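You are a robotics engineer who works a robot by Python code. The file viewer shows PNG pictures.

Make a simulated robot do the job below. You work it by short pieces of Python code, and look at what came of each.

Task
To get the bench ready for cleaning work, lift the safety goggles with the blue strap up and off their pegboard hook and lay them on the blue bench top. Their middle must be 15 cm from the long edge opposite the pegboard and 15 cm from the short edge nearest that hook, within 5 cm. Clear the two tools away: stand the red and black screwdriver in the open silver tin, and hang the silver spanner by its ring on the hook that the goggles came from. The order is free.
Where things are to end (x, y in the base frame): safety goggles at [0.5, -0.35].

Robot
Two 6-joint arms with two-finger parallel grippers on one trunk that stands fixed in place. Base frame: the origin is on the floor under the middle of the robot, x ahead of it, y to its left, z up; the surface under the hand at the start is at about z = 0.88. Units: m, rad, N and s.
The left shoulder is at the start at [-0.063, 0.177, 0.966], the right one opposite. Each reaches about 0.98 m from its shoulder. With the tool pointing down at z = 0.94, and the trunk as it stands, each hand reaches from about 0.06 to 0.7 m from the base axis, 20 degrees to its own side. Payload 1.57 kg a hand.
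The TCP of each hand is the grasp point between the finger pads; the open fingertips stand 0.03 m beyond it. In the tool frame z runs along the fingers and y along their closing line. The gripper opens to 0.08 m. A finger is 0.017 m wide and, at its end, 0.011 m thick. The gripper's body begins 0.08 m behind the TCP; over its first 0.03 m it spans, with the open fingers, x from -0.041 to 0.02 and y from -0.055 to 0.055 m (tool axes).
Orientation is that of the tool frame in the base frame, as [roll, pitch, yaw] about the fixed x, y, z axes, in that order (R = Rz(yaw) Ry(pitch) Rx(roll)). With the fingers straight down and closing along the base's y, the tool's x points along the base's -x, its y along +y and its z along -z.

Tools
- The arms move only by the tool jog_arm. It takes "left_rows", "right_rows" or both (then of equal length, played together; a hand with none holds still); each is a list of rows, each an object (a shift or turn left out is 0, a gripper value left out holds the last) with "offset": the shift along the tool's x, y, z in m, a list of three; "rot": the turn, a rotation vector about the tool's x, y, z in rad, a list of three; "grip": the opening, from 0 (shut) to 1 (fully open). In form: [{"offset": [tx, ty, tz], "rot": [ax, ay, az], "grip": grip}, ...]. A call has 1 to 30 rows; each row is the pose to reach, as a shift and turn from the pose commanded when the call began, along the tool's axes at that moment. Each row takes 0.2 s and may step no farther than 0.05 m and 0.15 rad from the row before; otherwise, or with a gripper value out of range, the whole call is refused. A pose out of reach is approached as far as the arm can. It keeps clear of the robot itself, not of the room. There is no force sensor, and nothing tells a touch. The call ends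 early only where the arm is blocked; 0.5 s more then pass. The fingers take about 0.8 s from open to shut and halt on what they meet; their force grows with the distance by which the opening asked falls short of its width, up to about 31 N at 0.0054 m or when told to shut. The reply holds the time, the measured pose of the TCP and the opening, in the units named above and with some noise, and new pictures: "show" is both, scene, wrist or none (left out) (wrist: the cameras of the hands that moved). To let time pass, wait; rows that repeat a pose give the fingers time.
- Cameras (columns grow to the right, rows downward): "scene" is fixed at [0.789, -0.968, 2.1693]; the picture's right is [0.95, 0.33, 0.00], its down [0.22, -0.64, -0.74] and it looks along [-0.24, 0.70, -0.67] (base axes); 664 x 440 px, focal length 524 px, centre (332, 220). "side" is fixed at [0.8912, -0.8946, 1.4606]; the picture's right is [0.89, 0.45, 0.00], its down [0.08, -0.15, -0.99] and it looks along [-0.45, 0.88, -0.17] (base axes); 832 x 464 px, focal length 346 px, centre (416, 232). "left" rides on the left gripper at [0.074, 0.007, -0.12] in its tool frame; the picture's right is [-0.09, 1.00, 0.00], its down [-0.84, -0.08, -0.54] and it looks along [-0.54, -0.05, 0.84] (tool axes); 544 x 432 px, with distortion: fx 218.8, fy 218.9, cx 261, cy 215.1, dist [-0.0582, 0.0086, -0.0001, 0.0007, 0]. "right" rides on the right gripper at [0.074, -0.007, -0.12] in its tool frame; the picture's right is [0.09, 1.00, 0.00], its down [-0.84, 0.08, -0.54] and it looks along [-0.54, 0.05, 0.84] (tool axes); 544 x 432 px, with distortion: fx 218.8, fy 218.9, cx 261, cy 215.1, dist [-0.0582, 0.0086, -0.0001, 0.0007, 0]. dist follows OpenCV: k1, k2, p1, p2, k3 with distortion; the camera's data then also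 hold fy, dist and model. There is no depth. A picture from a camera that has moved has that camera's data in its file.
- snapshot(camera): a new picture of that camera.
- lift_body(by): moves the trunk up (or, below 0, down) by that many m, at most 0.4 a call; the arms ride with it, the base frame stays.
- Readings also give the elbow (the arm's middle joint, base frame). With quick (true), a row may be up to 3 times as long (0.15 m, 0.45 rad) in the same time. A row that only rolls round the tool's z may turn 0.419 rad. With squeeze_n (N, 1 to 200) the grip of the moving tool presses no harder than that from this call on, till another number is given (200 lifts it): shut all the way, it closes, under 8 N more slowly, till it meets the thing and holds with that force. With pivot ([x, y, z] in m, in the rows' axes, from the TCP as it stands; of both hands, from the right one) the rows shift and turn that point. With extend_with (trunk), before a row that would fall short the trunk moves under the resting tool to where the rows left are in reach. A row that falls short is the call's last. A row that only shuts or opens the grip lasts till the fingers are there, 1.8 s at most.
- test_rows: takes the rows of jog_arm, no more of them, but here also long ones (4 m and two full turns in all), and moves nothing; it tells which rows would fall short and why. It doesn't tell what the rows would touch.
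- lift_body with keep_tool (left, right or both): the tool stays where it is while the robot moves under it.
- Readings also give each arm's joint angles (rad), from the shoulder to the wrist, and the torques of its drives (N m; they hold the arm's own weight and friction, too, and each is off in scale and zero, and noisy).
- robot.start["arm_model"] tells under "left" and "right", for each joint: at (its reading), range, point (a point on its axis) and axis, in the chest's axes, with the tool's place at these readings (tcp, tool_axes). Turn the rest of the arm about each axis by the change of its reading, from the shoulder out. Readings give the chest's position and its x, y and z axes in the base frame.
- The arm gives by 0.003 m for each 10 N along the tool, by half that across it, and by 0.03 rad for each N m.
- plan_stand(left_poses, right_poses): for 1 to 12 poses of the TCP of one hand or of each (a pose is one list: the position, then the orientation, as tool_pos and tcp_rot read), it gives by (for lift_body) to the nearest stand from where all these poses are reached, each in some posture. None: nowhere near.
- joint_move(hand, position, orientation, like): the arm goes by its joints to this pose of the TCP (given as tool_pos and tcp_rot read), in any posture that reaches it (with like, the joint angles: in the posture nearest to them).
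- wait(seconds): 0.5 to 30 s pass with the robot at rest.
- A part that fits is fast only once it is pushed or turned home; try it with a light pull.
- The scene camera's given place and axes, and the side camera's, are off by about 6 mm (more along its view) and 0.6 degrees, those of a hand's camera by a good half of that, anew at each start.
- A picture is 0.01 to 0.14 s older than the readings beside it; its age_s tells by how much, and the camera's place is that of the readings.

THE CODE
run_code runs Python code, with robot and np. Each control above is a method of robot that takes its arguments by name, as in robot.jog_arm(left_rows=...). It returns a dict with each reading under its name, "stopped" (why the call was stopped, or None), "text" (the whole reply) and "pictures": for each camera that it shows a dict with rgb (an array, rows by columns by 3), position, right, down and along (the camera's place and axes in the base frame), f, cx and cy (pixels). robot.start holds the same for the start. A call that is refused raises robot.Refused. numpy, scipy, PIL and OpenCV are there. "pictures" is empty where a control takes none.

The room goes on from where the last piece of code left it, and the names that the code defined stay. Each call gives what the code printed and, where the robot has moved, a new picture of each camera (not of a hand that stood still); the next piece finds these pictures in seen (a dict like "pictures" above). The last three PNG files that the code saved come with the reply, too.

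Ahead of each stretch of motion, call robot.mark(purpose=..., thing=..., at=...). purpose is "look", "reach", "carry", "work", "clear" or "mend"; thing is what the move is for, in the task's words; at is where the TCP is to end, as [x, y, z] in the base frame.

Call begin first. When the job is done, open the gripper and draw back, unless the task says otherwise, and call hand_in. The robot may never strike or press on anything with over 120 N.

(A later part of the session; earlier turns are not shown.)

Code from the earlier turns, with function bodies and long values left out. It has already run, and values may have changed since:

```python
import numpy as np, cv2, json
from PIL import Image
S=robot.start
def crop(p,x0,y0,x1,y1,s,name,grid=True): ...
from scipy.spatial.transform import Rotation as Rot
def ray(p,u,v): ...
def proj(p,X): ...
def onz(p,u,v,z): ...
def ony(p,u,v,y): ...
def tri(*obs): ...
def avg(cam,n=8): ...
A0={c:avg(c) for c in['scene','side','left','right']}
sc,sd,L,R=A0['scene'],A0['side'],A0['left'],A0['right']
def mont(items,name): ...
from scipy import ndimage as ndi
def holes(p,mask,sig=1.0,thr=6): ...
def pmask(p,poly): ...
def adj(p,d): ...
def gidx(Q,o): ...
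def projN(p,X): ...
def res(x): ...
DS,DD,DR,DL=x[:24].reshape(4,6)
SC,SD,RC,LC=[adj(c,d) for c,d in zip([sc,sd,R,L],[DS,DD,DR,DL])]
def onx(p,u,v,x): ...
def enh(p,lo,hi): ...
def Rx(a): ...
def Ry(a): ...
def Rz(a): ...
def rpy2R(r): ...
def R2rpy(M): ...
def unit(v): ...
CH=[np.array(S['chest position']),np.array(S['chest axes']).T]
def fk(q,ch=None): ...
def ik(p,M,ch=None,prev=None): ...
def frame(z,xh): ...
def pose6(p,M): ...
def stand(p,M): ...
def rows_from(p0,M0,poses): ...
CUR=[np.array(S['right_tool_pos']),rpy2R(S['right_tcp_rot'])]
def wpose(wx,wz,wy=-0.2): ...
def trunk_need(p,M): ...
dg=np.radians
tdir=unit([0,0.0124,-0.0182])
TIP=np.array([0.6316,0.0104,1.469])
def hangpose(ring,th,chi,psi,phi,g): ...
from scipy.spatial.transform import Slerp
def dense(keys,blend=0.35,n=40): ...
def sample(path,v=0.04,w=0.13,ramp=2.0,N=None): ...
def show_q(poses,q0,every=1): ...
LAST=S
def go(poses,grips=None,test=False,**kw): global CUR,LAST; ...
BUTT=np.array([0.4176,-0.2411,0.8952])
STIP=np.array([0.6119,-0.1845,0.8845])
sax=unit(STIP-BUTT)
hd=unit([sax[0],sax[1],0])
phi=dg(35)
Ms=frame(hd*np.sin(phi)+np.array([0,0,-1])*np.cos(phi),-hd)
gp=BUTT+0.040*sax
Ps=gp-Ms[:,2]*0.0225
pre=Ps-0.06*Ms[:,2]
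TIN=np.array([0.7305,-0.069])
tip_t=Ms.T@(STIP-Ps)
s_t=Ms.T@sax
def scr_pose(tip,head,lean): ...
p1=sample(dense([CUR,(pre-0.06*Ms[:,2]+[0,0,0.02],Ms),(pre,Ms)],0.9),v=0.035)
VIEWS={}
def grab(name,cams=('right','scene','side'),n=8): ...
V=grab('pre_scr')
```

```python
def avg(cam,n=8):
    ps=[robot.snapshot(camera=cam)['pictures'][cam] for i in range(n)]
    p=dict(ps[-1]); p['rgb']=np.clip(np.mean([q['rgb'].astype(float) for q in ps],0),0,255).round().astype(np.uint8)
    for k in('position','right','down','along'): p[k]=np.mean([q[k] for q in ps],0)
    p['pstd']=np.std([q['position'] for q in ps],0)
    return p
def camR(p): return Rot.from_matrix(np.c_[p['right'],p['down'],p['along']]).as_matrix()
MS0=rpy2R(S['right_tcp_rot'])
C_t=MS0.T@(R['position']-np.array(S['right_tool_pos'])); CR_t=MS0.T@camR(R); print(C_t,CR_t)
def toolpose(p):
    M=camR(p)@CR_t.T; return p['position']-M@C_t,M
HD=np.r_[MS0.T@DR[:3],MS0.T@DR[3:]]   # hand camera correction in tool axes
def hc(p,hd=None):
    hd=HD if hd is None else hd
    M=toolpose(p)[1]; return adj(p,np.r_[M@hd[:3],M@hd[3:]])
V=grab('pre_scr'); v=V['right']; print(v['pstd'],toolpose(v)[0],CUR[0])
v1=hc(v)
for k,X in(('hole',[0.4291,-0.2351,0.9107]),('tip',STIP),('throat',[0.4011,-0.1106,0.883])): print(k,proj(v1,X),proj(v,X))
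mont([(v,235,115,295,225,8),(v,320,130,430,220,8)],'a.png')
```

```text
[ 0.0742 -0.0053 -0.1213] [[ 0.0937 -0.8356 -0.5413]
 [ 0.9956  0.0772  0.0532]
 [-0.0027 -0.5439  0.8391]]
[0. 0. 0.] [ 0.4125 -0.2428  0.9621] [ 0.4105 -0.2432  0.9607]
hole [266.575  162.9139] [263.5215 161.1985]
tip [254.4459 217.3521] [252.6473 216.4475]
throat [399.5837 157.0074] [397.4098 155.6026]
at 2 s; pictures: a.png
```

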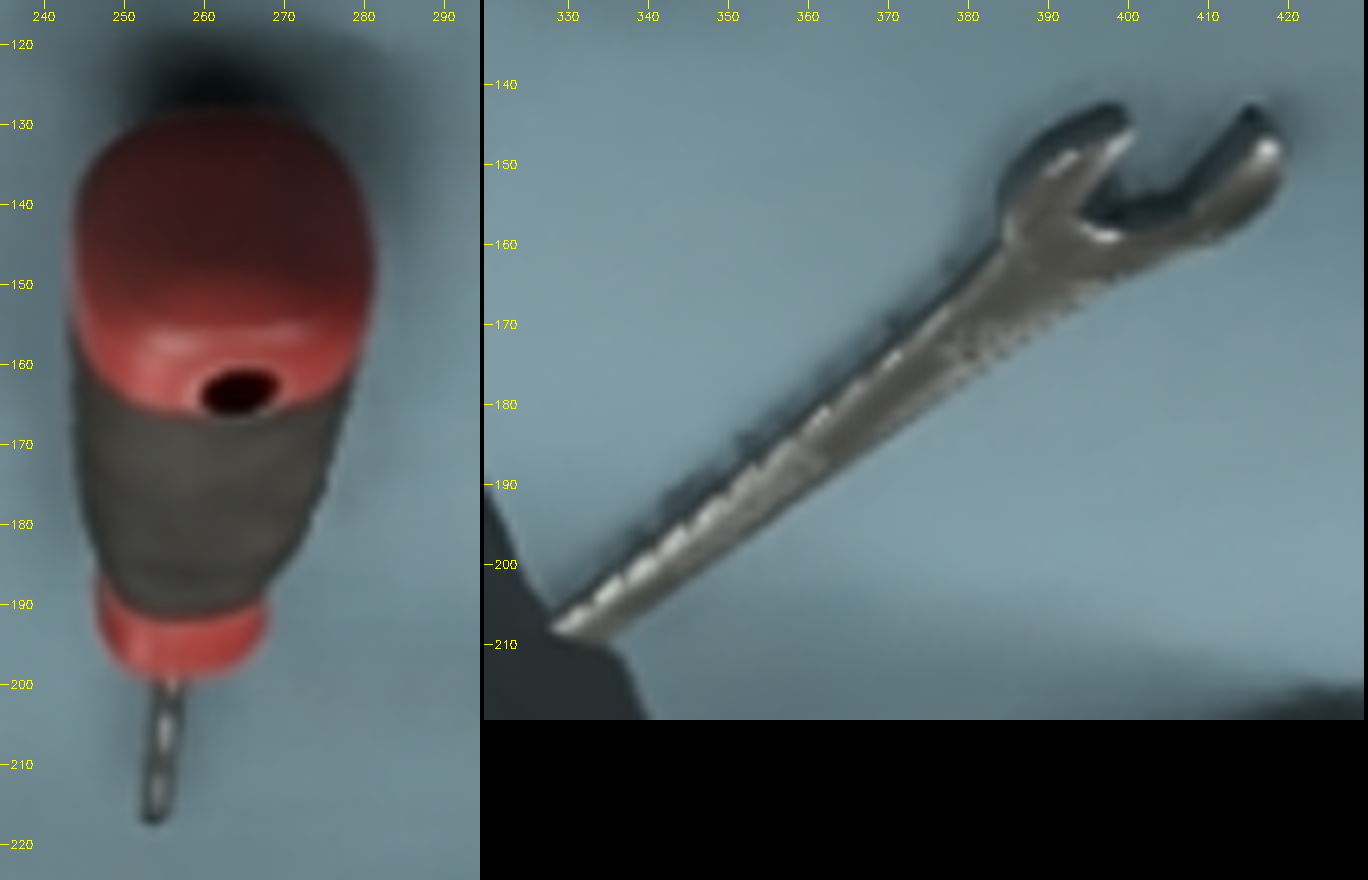

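```python
head=dg(30); hv=np.array([np.cos(head),np.sin(head),0])
above=scr_pose(np.r_[TIN+0.0*hv[:2],1.03],head,dg(14))
above_hi=(above[0]+[-0.02,-0.015,0.03],above[1])
p3=sample(dense([(Ps,Ms),(Ps+[0,0,0.09],Ms),above_hi,above],[0.7,0.8]))
print(len(p3)); q=show_q(p3,[0.25,-0.05,0,2.0,0.4,0.9,-0.7],2)
for p,M in p3: print((p+M@tip_t).round(3),(p+M@C_t).round(3))
```

```text
28
0 [ 0.444 -0.234  0.921] [ 0.25 -0.03  0.    2.06  0.42  0.91 -0.7 ] 0.334
2 [ 0.448 -0.231  0.988] [ 0.26 -0.12  0.    1.82  0.44  0.93 -0.66] 0.374
4 [ 0.466 -0.221  1.025] [ 0.26 -0.09  0.    1.69  0.49  0.98 -0.45] 0.416
6 [ 0.484 -0.211  1.043] [ 0.26 -0.04  0.    1.63  0.56  1.02 -0.24] 0.444
8 [ 0.502 -0.201  1.062] [ 0.26  0.01  0.    1.58  0.63  1.06 -0.04] 0.469
10 [ 0.52  -0.191  1.081] [0.26 0.06 0.   1.53 0.7  1.07 0.17] 0.489
12 [ 0.538 -0.181  1.1  ] [0.25 0.1  0.   1.49 0.78 1.08 0.37] 0.506
14 [ 0.556 -0.171  1.119] [0.24 0.13 0.   1.46 0.86 1.06 0.58] 0.52
16 [ 0.574 -0.161  1.138] [0.23 0.16 0.   1.43 0.93 1.03 0.79] 0.532
18 [ 0.592 -0.151  1.157] [0.21 0.18 0.   1.4  0.99 0.97 1.01] 0.541
20 [ 0.61  -0.141  1.176] [0.18 0.19 0.   1.37 1.05 0.9  1.23] 0.55
22 [ 0.628 -0.131  1.195] [0.15 0.21 0.   1.33 1.08 0.81 1.46] 0.56
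24 [ 0.646 -0.121  1.213] [0.11 0.23 0.   1.28 1.1  0.71 1.7 ] 0.571
26 [ 0.674 -0.103  1.204] [0.05 0.29 0.   1.3  1.07 0.61 1.91] 0.578
27 [ 0.679 -0.099  1.197] [0.05 0.3  0.   1.32 1.06 0.6  1.92] 0.577
max joint step [0.03 0.05 0.   0.13 0.04 0.06 0.13]
[ 0.612 -0.184  0.894] [ 0.32  -0.275  0.978]
[ 0.612 -0.185  0.923] [ 0.32  -0.275  1.007]
[ 0.617 -0.187  0.96 ] [ 0.323 -0.271  1.046]
[ 0.628 -0.193  0.983] [ 0.332 -0.261  1.072]
[ 0.638 -0.199  0.989] [ 0.34  -0.251  1.085]
[ 0.647 -0.204  0.994] [ 0.35  -0.242  1.097]
[ 0.655 -0.209  0.997] [ 0.359 -0.233  1.109]
[ 0.662 -0.213  1.   ] [ 0.369 -0.224  1.121]
[ 0.668 -0.216  1.002] [ 0.38  -0.215  1.134]
[ 0.673 -0.219  1.004] [ 0.39  -0.207  1.147]
[ 0.677 -0.22   1.005] [ 0.402 -0.2    1.16 ]
[ 0.681 -0.22   1.006] [ 0.413 -0.193  1.173]
[ 0.683 -0.219  1.006] [ 0.425 -0.186  1.187]
[ 0.686 -0.216  1.007] [ 0.437 -0.18   1.2  ]
[ 0.687 -0.212  1.008] [ 0.449 -0.175  1.213]
[ 0.689 -0.207  1.008] [ 0.461 -0.17   1.226]
[ 0.69  -0.201  1.01 ] [ 0.474 -0.166  1.239]
[ 0.691 -0.193  1.011] [ 0.486 -0.162  1.252]
[ 0.692 -0.184  1.014] [ 0.499 -0.159  1.264]
[ 0.693 -0.173  1.017] [ 0.511 -0.157  1.276]
[ 0.694 -0.162  1.021] [ 0.524 -0.155  1.288]
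[ 0.696 -0.149  1.026] [ 0.536 -0.153  1.299]
[ 0.698 -0.136  1.032] [ 0.548 -0.152  1.31 ]
[ 0.701 -0.121  1.039] [ 0.559 -0.151  1.321]
[ 0.704 -0.106  1.047] [ 0.571 -0.15   1.331]
[ 0.71  -0.089  1.053] [ 0.583 -0.148  1.337]
[ 0.726 -0.073  1.037] [ 0.601 -0.138  1.322]
[ 0.73  -0.069  1.03 ] [ 0.606 -0.135  1.314]
at 2 s; pictures: none, as the robot has not moved
```

```python
p2=sample(dense([CUR,(Ps,Ms)]),v=0.025)
r=go(p2+[(Ps,Ms)],grips=[0.75]*len(p2)+[0.0])
V=grab('scr_grasp')
crop(V['right'],150,80,400,320,4,'a.png')
w=r['right_width']
if 0.022<w<0.036 and not r['stopped']:
    fin=scr_pose(np.r_[TIN+0.008*hv[:2],0.884],head,dg(20))
    robot.mark(purpose='carry',thing='red and black screwdriver',at=[float(v) for v in fin[0]])
    r=go(p3)
    V=grab('scr_above')
    mont([(V['scene'],370,210,470,380,6),(V['side'],430,230,560,420,5)],'b.png')
```

```text
t 4.9 stopped None pos [0.4443, -0.2326, 0.9104] err [ 0.0007  0.0009 -0.0011] [-0.0028  0.0022 -0.0003] width 0.0332 
 q [0.248, -0.007, 0.0, 2.093, 0.417, 0.909, -0.693] tau [0.61, -10.36, -1.65, -7.84, 0.31, -0.25, -0.08] chest [-0.0923, 0.0009, 0.9706]
t 10.8 stopped None pos [0.6777, -0.099, 1.1955] err [-0.0009 -0.     -0.0015] [ 0.0029 -0.0047  0.0058] width 0.0 
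 q [0.045, 0.304, 0.0, 1.323, 1.073, 0.606, 1.906] tau [0.17, -17.48, -1.56, -9.44, 0.43, -0.27, 0.01] chest [-0.0922, 0.0009, 0.9706]
at 11 s; pictures: scene, right, side, a.png, b.png
```

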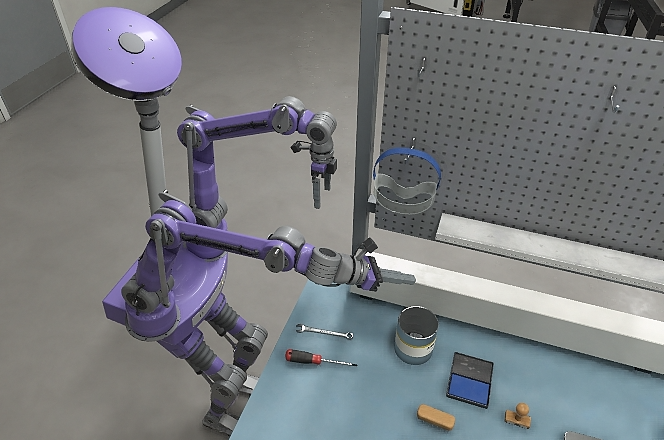

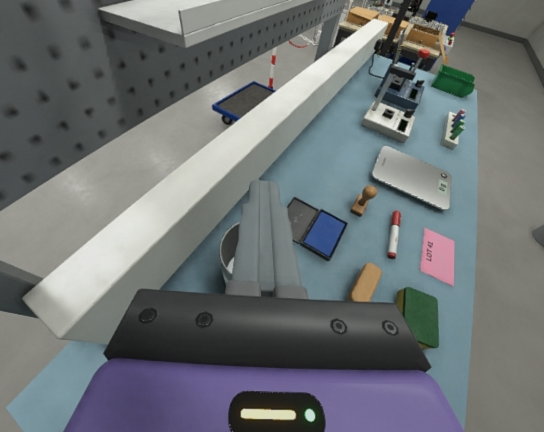

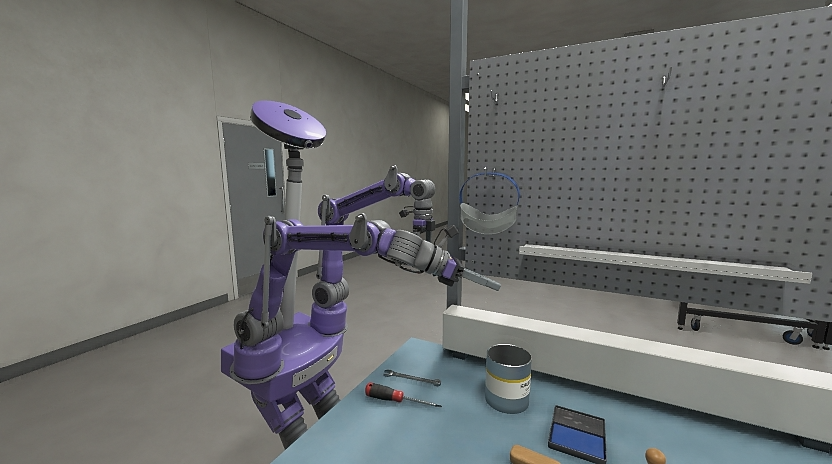

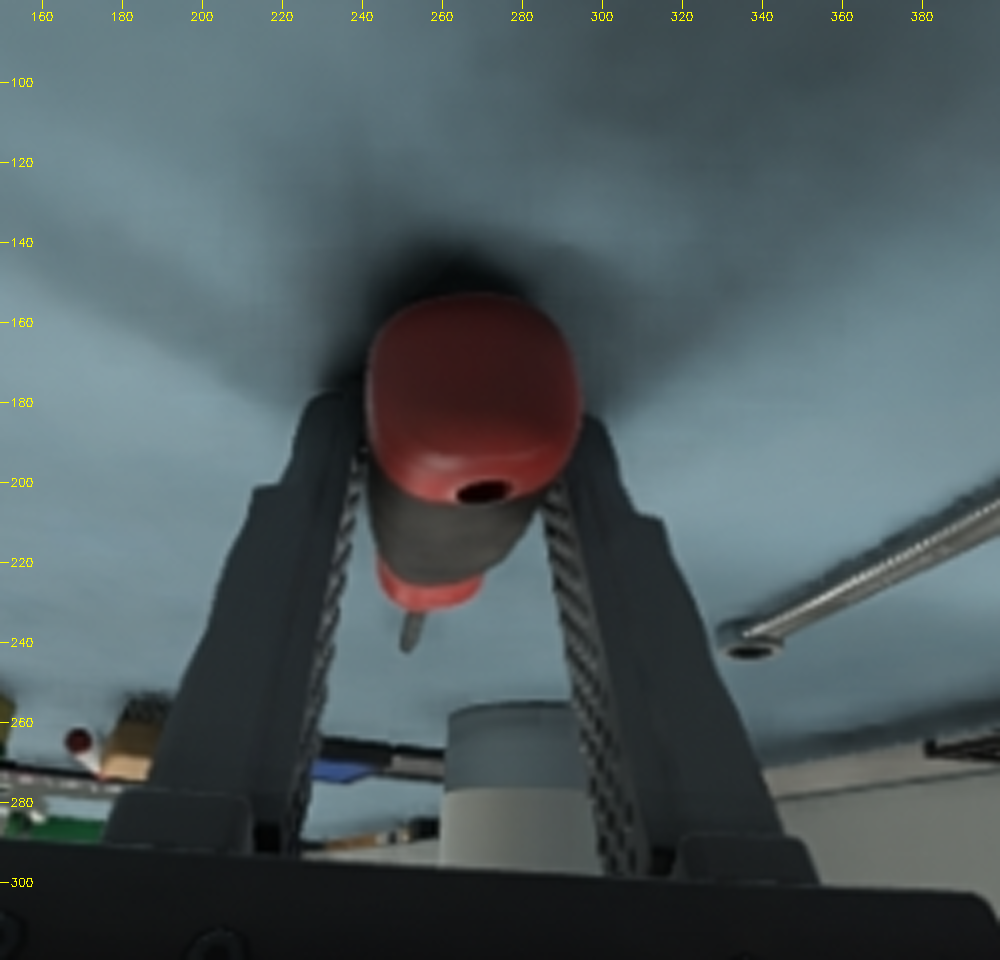

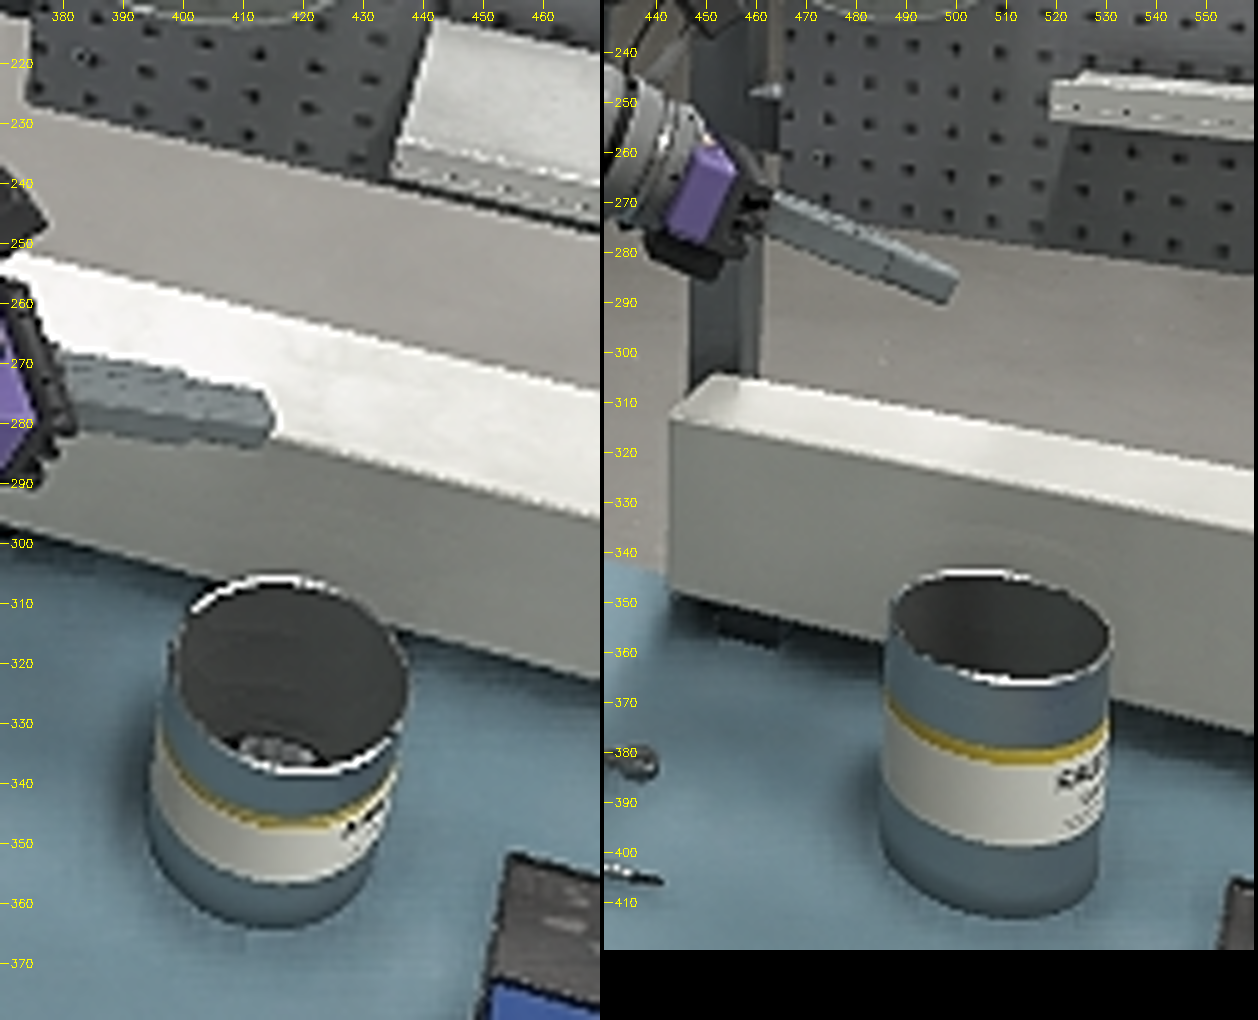

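```python
Vg=VIEWS['scr_grasp']; Va=VIEWS['scr_above']
mont([(Vg['side'],340,345,455,425,8)],'a.png')
mont([(Vg['scene'],265,330,375,390,8)],'b.png')
mont([(Va['scene'],275,315,375,385,7),(Va['side'],355,360,455,425,7)],'c.png')
print(toolpose(Vg['right'])[0],Ps)
```

```text
[ 0.4441 -0.2339  0.9107] [ 0.4436 -0.2335  0.9115]
at 11 s; pictures: a.png, b.png, c.png
```

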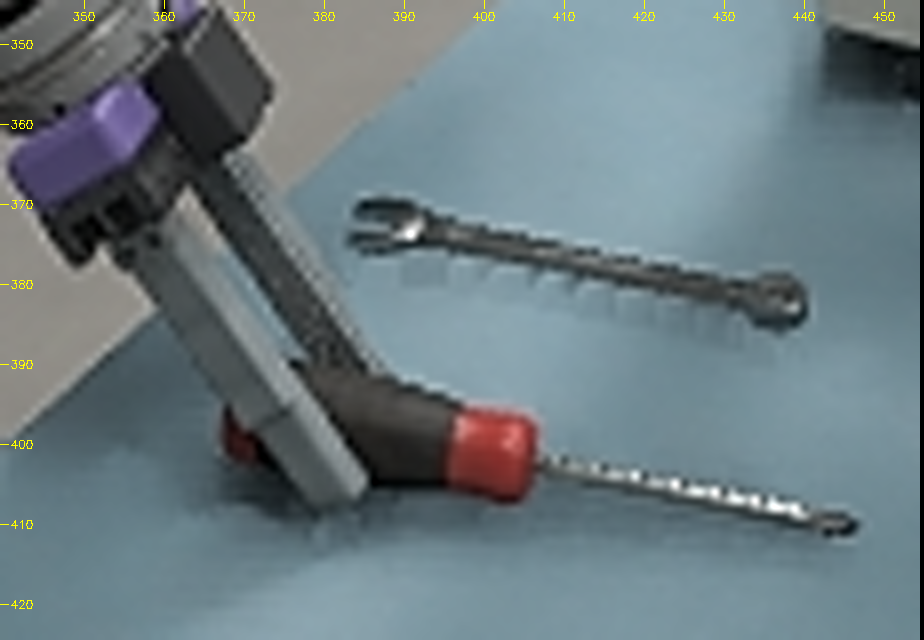

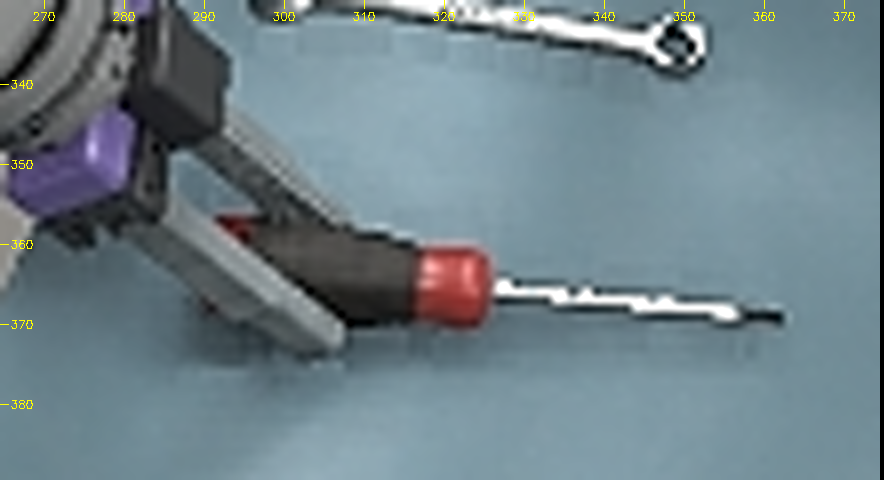

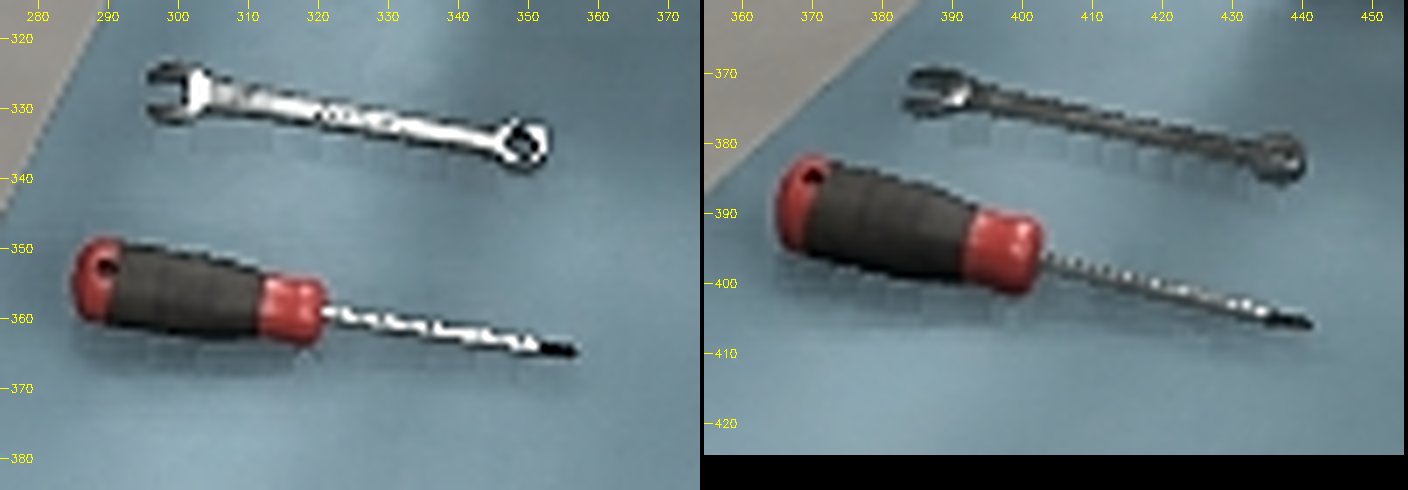

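```python
Vp=VIEWS['pre_scr']
mont([(Vp['right'],170,165,340,310,4),(Vg['right'],170,165,340,310,4)],'a.png')
mont([(enh(Vg['right'],10,110),215,160,315,260,10)],'b.png')
# top view of the handle from the start picture, rectified
def rect(p,o,ex,ey,w,h,res=0.0002):
    xs=np.arange(w[0],w[1],res); ys=np.arange(h[0],h[1],res)
    X=o+xs[None,:,None]*ex+ys[:,None,None]*ey; d=X-p['position']; z=d@p['along']; x=d@p['right']/z; y=d@p['down']/z
    if 'dist' in p:
        k1,k2,p1,p2,k3=p['dist']; r2=x*x+y*y; k=1+k1*r2+k2*r2*r2
        x,y=x*k+2*p1*x*y+p2*(r2+2*x*x), y*k+p1*(r2+2*y*y)+2*p2*x*y
    im=cv2.remap(p['rgb'],(p['f']*x+p['cx']).astype(np.float32),(p['f']*y+p['cy']).astype(np.float32),cv2.INTER_CUBIC)
    for t in np.arange(np.ceil(w[0]*100)/100,w[1],0.01):
        X_=int((t-w[0])/res); cv2.line(im,(X_,0),(X_,8),(255,255,0),1); cv2.putText(im,'%d'%round(t*1000),(X_-10,20),0,0.35,(255,255,0),1)
    for t in np.arange(np.ceil(h[0]*100)/100,h[1],0.01):
        Y_=int((t-h[0])/res); cv2.line(im,(0,Y_),(8,Y_),(255,255,0),1); cv2.putText(im,'%d'%round(t*1000),(10,Y_+4),0,0.35,(255,255,0),1)
    return im
ey=np.cross(sax,[0,0,1.]); ey=unit(ey)
def perp(p,o,ax):
    return unit(np.cross(ax,p['position']-o))
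ims=[rect(c,BUTT,sax,perp(c,BUTT,sax),(-0.015,0.215),(-0.025,0.025)) for c in(RC,SC,SD)]
Image.fromarray(np.vstack(ims)).save('c.png')
sa,da=adj(Va['scene'],DS),adj(Va['side'],DD)
print(tri((sa,285,354.5),(da,365,388.3)),tri((sa,357,364.7),(da,441.3,406)),tri((sa,321,359),(da,402.8,396.5)))
```

```text
(array([ 0.3954, -0.2202,  0.8965]), [0.0002, 0.0002]) (array([ 0.5951, -0.178 ,  0.884 ]), [0.0002, 0.0002]) (array([ 0.4952, -0.1963,  0.8894]), [0.0006, 0.0006])
at 11 s; pictures: a.png, b.png, c.png
```

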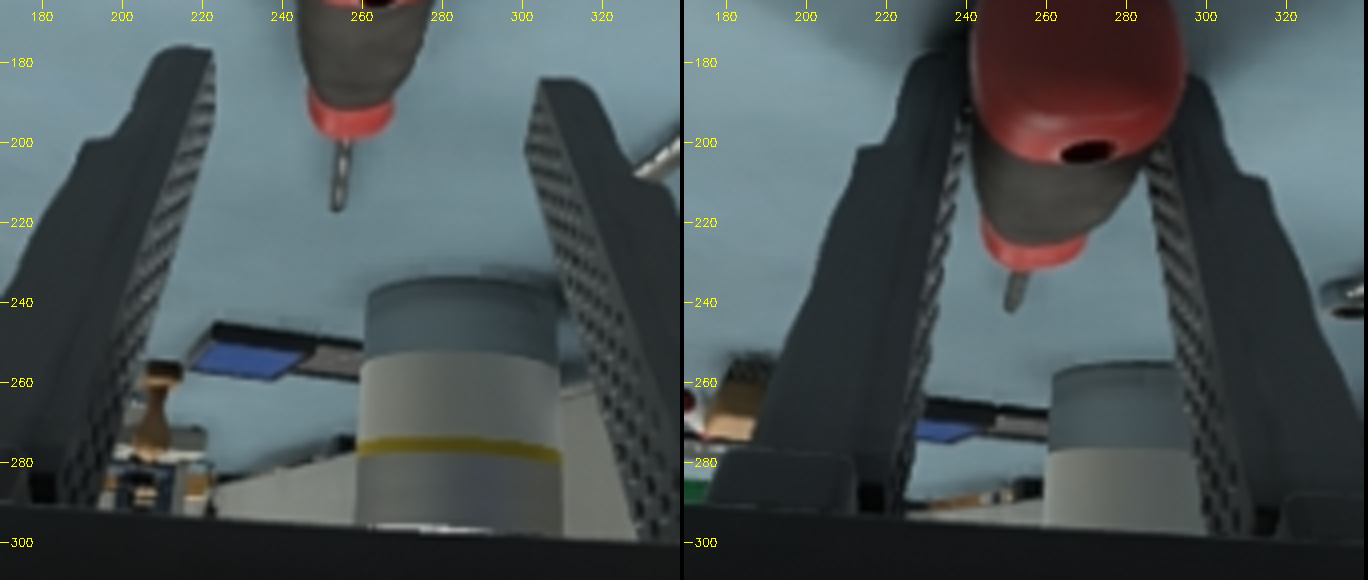

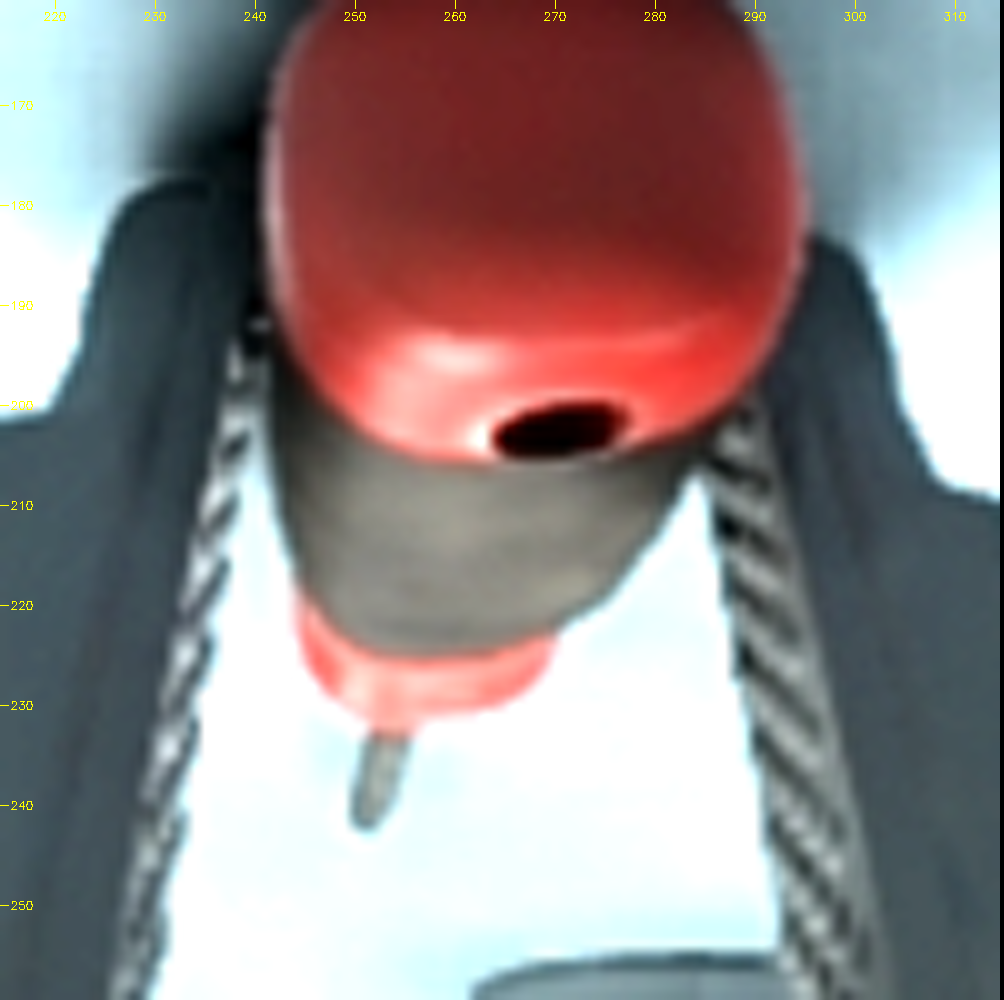

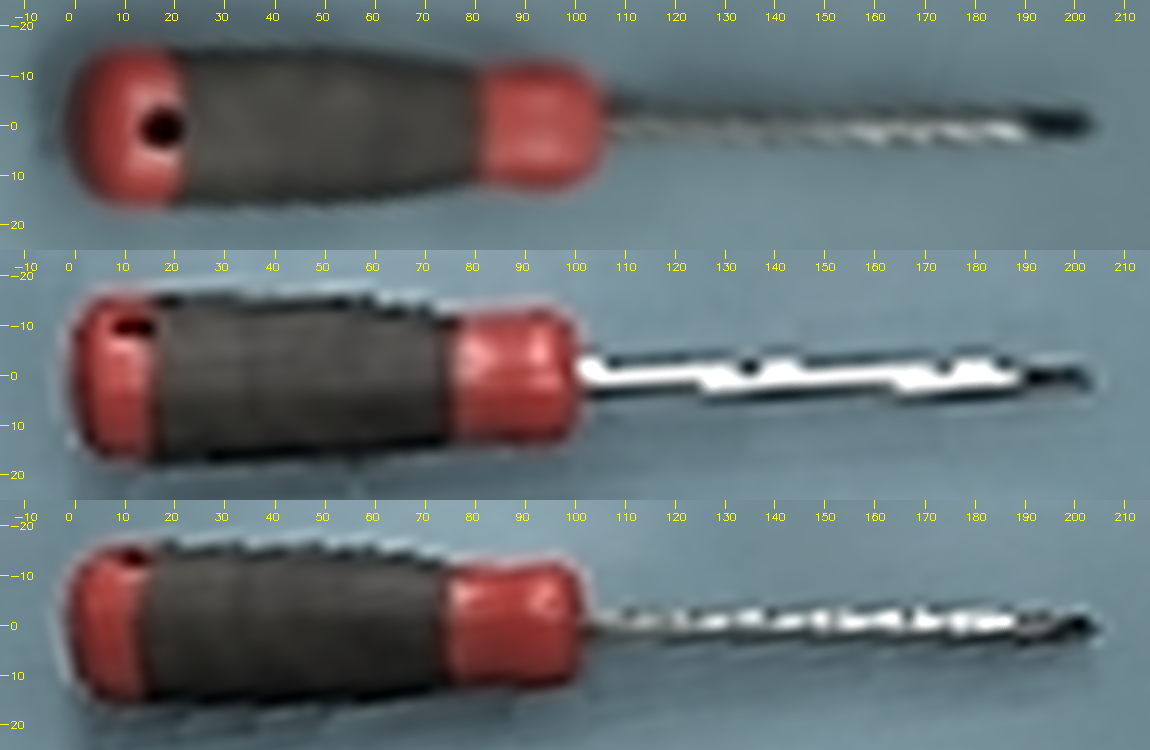

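```python
BUTT=np.array([0.3954,-0.2195,0.8955]); STIP=np.array([0.5951,-0.1772,0.8843]); sax=unit(STIP-BUTT)
hd=unit([sax[0],sax[1],0]); phi=dg(32)
Ms=frame(hd*np.sin(phi)+np.array([0,0,-1])*np.cos(phi),hd)
gp=BUTT+0.070*sax
tz=0.8815+0.03*np.cos(phi)+0.0085*np.sin(phi)
dep=(tz-gp[2])/np.cos(phi); Ps=gp-Ms[:,2]*dep; print(gp,Ps,dep)
pre=Ps-0.05*Ms[:,2]
p1=sample(dense([CUR,(pre-0.09*Ms[:,2]+[0.03,0,0.0],Ms),(pre,Ms)],0.9),v=0.04)
q=show_q(p1,LAST['right_joint angles'],2); print(ik(Ps,Ms,prev=q))
robot.mark(purpose='mend',thing='red and black screwdriver',at=[float(v) for v in Ps])
r=go(p1,grips=np.clip(np.linspace(0.08,1.1,len(p1)),0,0.7))
V=grab('pre_scr2'); v1=hc(V['right'])
im=V['right']['rgb'].copy()
crop(V['right'],0,0,544,320,2,'a.png')
print(proj(v1,BUTT),proj(v1,STIP),proj(v1,gp))
Image.fromarray(np.vstack([rect(c,BUTT,sax,perp(c,BUTT,sax),(-0.015,0.215),(-0.025,0.025)) for c in(v1,V['right'])])).save('b.png')
```

```text
[ 0.4638 -0.205   0.8917] [ 0.4517 -0.2076  0.9114] 0.02332493132335144
0 [ 0.671 -0.102  1.193] [0.05 0.28 0.   1.33 1.04 0.61 1.94] 0.571
2 [ 0.621 -0.125  1.161] [0.07 0.14 0.   1.42 0.85 0.63 2.12] 0.53
4 [ 0.563 -0.152  1.126] [0.11 0.   0.   1.49 0.67 0.69 2.3 ] 0.486
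6 [ 0.506 -0.178  1.09 ] [ 0.14 -0.12  0.    1.55  0.52  0.77  2.44] 0.444
8 [ 0.449 -0.205  1.053] [ 0.19 -0.22  0.    1.62  0.39  0.85  2.54] 0.403
10 [ 0.421 -0.216  0.99 ] [ 0.2  -0.21  0.    1.79  0.31  0.91  2.62] 0.356
12 [ 0.426 -0.213  0.954] [ 0.18 -0.15  0.    1.92  0.29  0.9   2.64] 0.339
max joint step [0.02 0.08 0.   0.11 0.1  0.04 0.1 ]
(array([ 0.1488, -0.0051,  0.    ,  2.0589,  0.2649,  0.8968,  2.681 ]), np.float64(0.33940402697787886))
t 14.0 stopped None pos [0.4266, -0.2115, 0.9539] err [0.0008 0.0016 0.0001] [0.0043 0.0025 0.0032] width 0.0562 
 q [0.175, -0.147, 0.0, 1.916, 0.29, 0.908, 2.646] tau [0.39, -8.56, -1.65, -8.09, 0.31, -0.43, -0.08] chest [-0.0923, 0.0009, 0.9706]
[260.6227 245.6409] [276.5359  37.5465] [266.3904 170.0647]
at 14 s; pictures: scene, right, side, a.png, b.png
```

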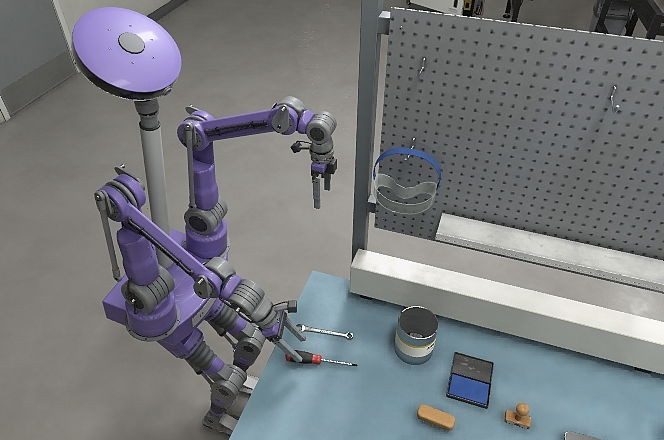

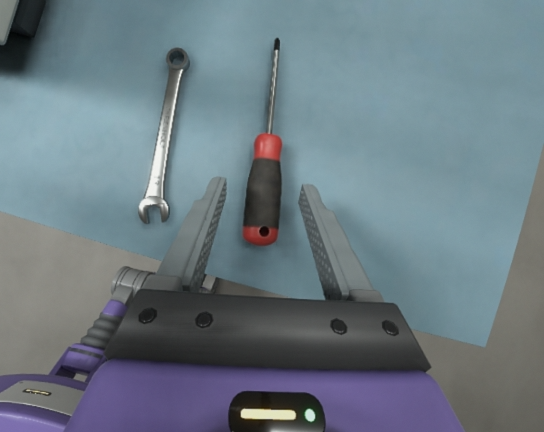

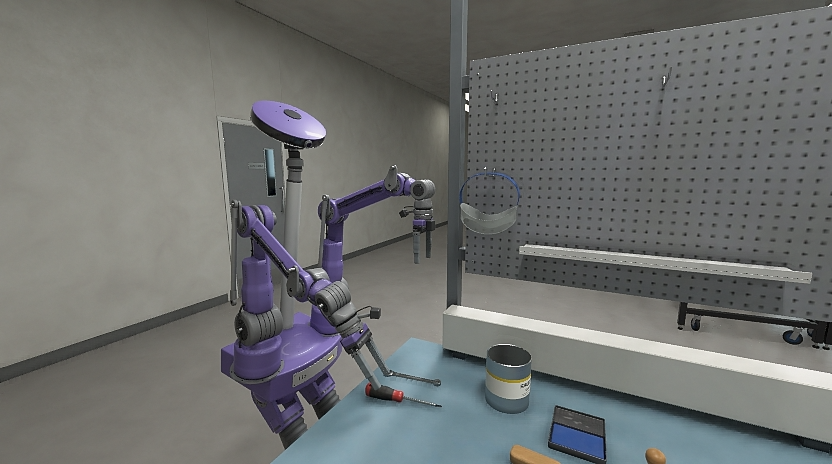

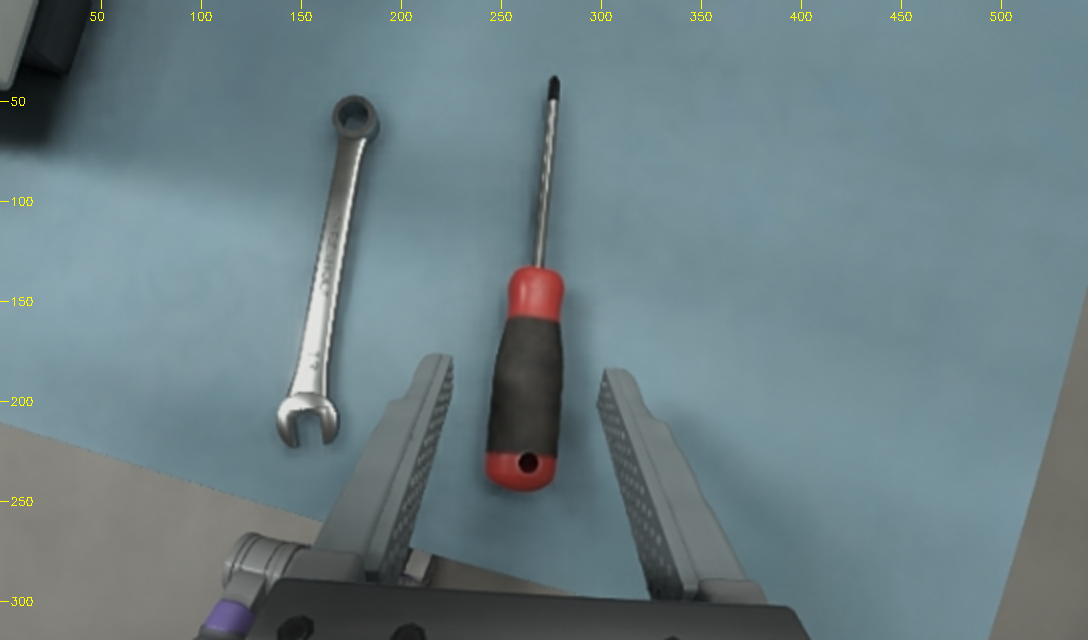

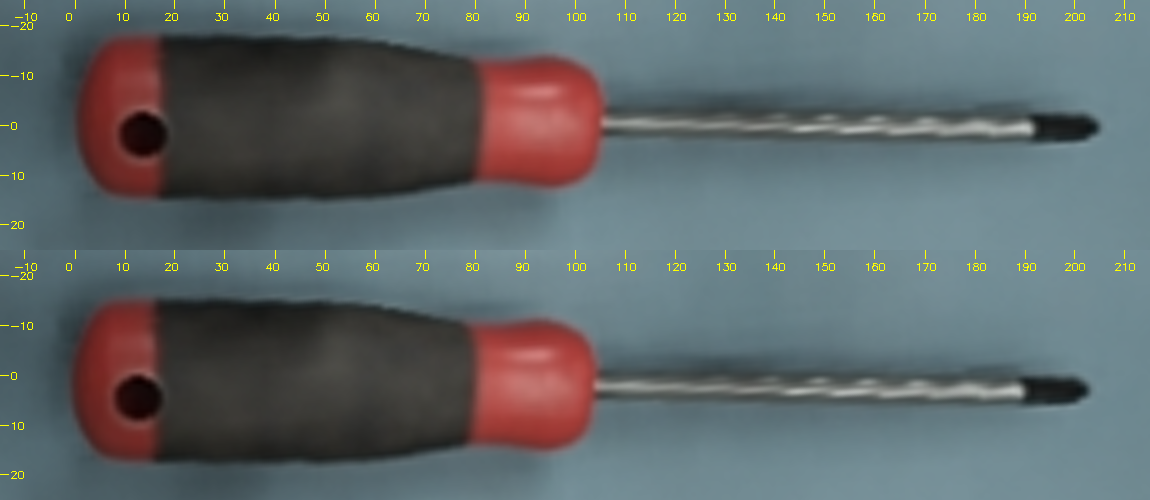

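```python
def edgepts(p,a,b,n=30,hw=5):
    """sub-pixel edge of the blue top near the segment a-b"""
    im=p['rgb'].astype(np.float32); f=(im[...,2]-im[...,0]); f=ndi.gaussian_filter(f,0.6)
    g=ndi.gaussian_filter(im.mean(2),0.6)
    a=np.array(a,float);b=np.array(b,float); t=unit(b-a); nn=np.array([-t[1],t[0]]); out=[]
    for s in np.linspace(0,1,n):
        c=a+(b-a)*s; ks=np.arange(-hw,hw+.01,0.25)
        prof=np.mean([ndi.map_coordinates(f,[c[1]+ks*nn[1]+j*t[1],c[0]+ks*nn[0]+j*t[0]],order=1) for j in(-2,-1,0,1,2)],0)
        d=np.abs(np.gradient(prof)); i=d.argmax()
        if 4<i<len(ks)-5:
            w=d[i-4:i+5]; out.append(c+nn*(w@ks[i-4:i+5])/w.sum())
    return np.array(out)
v0=A0['right']; va=VIEWS['pre_scr']['right']; vb=VIEWS['pre_scr2']['right']; vg=VIEWS['scr_grasp']['right']; vc=VIEWS['scr_above']['right']
E={'v0_near':(v0,edgepts(v0,(95,94.5),(410,124),hw=7),0),'v0_right':(v0,edgepts(v0,(86,100),(128,250)),1),
'va_near':(va,edgepts(va,(225,4),(535,161),hw=8),0),'va_right':(va,edgepts(va,(8,150),(110,250),hw=8),1),
'vb_near':(vb,np.r_[edgepts(vb,(5,212),(150,258)),edgepts(vb,(425,330),(480,345))],0),'vb_right':(vb,edgepts(vb,(489,340),(541,150),hw=7),1),
'vc_right':(vc,edgepts(vc,(478,110),(468,400),hw=9),1),'L_near':(A0['left'],edgepts(A0['left'],(10,147),(222,119)),0)}
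for z in(0.874,0.877,0.88,0.883):
    print(z)
    for k,(p,e,ax) in E.items():
        c=hc(p) if k[0]=='v' else LC
        X=np.array([onz(c,u,v,z) for u,v in e]); X0_=np.array([onz(p,u,v,z) for u,v in e]); print('  ',k,len(e),np.median(X[:,ax]).round(4),X[:,ax].std().round(4),'raw',np.median(X0_[:,ax]).round(4))
mont([(vb,150,35,205,90,10),(vb,125,175,185,230,10)],'a.png')
```

```text
0.874
   v0_near 30 0.3505 0.0004 raw 0.3523
   v0_right 30 -0.5014 0.0002 raw -0.4978
   va_near 30 0.353 0.0005 raw 0.3535
   va_right 30 -0.5063 0.0006 raw -0.504
   vb_near 60 0.3497 0.0002 raw 0.3494
   vb_right 30 -0.5041 0.0004 raw -0.507
   vc_right 30 -0.5058 0.0014 raw -0.5094
   L_near 30 0.3513 0.0003 raw 0.3538
0.877
   v0_near 30 0.3502 0.0004 raw 0.3519
   v0_right 30 -0.4991 0.0002 raw -0.4955
   va_near 30 0.3517 0.0005 raw 0.3522
   va_right 30 -0.5017 0.0006 raw -0.4995
   vb_near 60 0.3507 0.0002 raw 0.3504
   vb_right 30 -0.5 0.0003 raw -0.5029
   vc_right 30 -0.5032 0.0014 raw -0.5068
   L_near 30 0.3509 0.0003 raw 0.3533
0.88
   v0_near 30 0.3499 0.0004 raw 0.3516
   v0_right 30 -0.4969 0.0002 raw -0.4933
   va_near 30 0.3504 0.0005 raw 0.3508
   va_right 30 -0.4972 0.0006 raw -0.4949
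   vb_near 60 0.3516 0.0002 raw 0.3514
   vb_right 30 -0.4959 0.0003 raw -0.4988
   vc_right 30 -0.5007 0.0014 raw -0.5043
   L_near 30 0.3504 0.0003 raw 0.3529
0.883
   v0_near 30 0.3496 0.0004 raw 0.3513
   v0_right 30 -0.4947 0.0002 raw -0.4911
   va_near 30 0.349 0.0005 raw 0.3495
   va_right 30 -0.4926 0.0005 raw -0.4904
   vb_near 60 0.3526 0.0002 raw 0.3524
   vb_right 30 -0.4918 0.0003 raw -0.4946
   vc_right 30 -0.4981 0.0014 raw -0.5017
   L_near 30 0.35 0.0003 raw 0.3525
at 14 s; pictures: a.png
```

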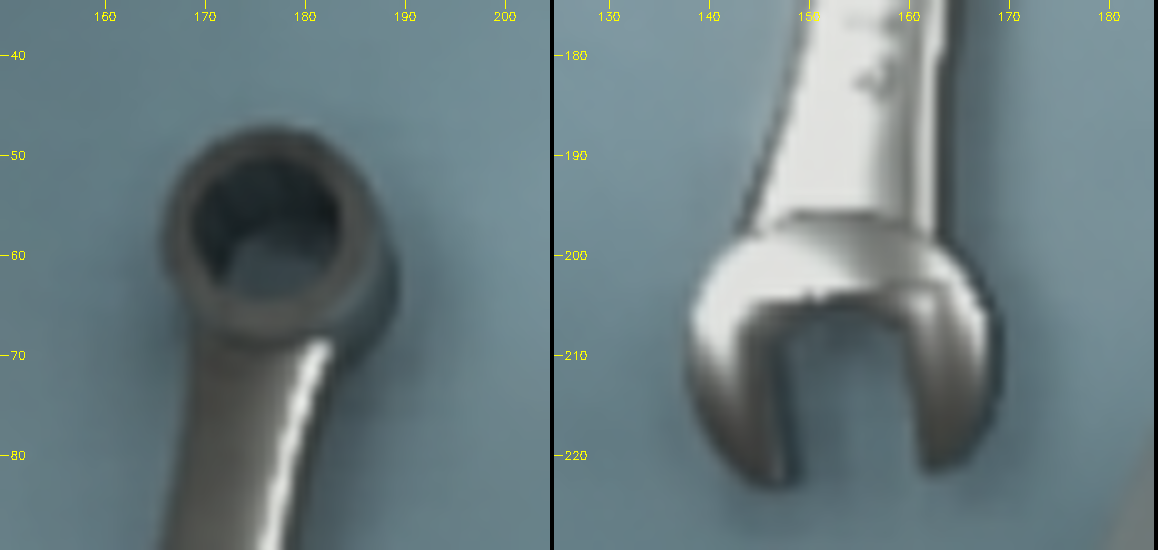

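```python
ZB=0.878
gp=BUTT+0.064*sax
tz=ZB+0.0015+0.03*np.cos(phi)+0.0085*np.sin(phi)
dep=(tz-gp[2])/np.cos(phi); Ps=gp-Ms[:,2]*dep; print(gp,Ps,dep)
robot.mark(purpose='mend',thing='red and black screwdriver',at=[float(v) for v in Ps])
p2=sample(dense([CUR,(Ps,Ms)]),v=0.022)
r=go(p2+[(Ps,Ms)],grips=list(np.linspace(0.7,0.6,len(p2)))+[0.0])
V=grab('scr_grasp2'); w=r['right_width']
tip_t=Ms.T@(STIP-Ps); s_t=Ms.T@sax
if 0.022<w<0.036:
    robot.mark(purpose='carry',thing='red and black screwdriver',at=[0.70,-0.075,1.03])
    r=go(sample(dense([CUR,(Ps+[0,0,0.03],Ms)]),v=0.015),grips=[0]*9)
    V2=grab('scr_lift')
    mont([(V['right'],200,0,340,300,3),(V2['right'],200,0,340,300,3)],'a.png')
    mont([(V['side'],345,345,455,425,6),(V2['side'],345,345,455,425,6)],'b.png')
```

```text
[ 0.4579 -0.2063  0.892 ] [ 0.4472 -0.2085  0.9094] 0.020578971132696494
t 16.3 stopped None pos [0.4459, -0.2057, 0.9092] err [-0.0013  0.0028 -0.0002] [ 0.0016 -0.0012  0.0021] width 0.0318 
 q [0.148, -0.014, 0.0, 2.068, 0.267, 0.897, 2.679] tau [0.37, -9.35, -1.46, -6.45, -0.13, -0.04, -0.08] chest [-0.0928, 0.0011, 0.9706]
t 17.7 stopped None pos [0.4469, -0.2081, 0.9384] err [-0.0003  0.0004 -0.001 ] [-0.0002 -0.0016  0.001 ] width 0.0318 
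 q [0.152, -0.07, 0.0, 1.965, 0.269, 0.897, 2.676] tau [0.21, -9.78, -1.53, -8.75, 0.22, -0.58, -0.07] chest [-0.0923, 0.0009, 0.9706]
at 18 s; pictures: scene, right, side, a.png, b.png
```

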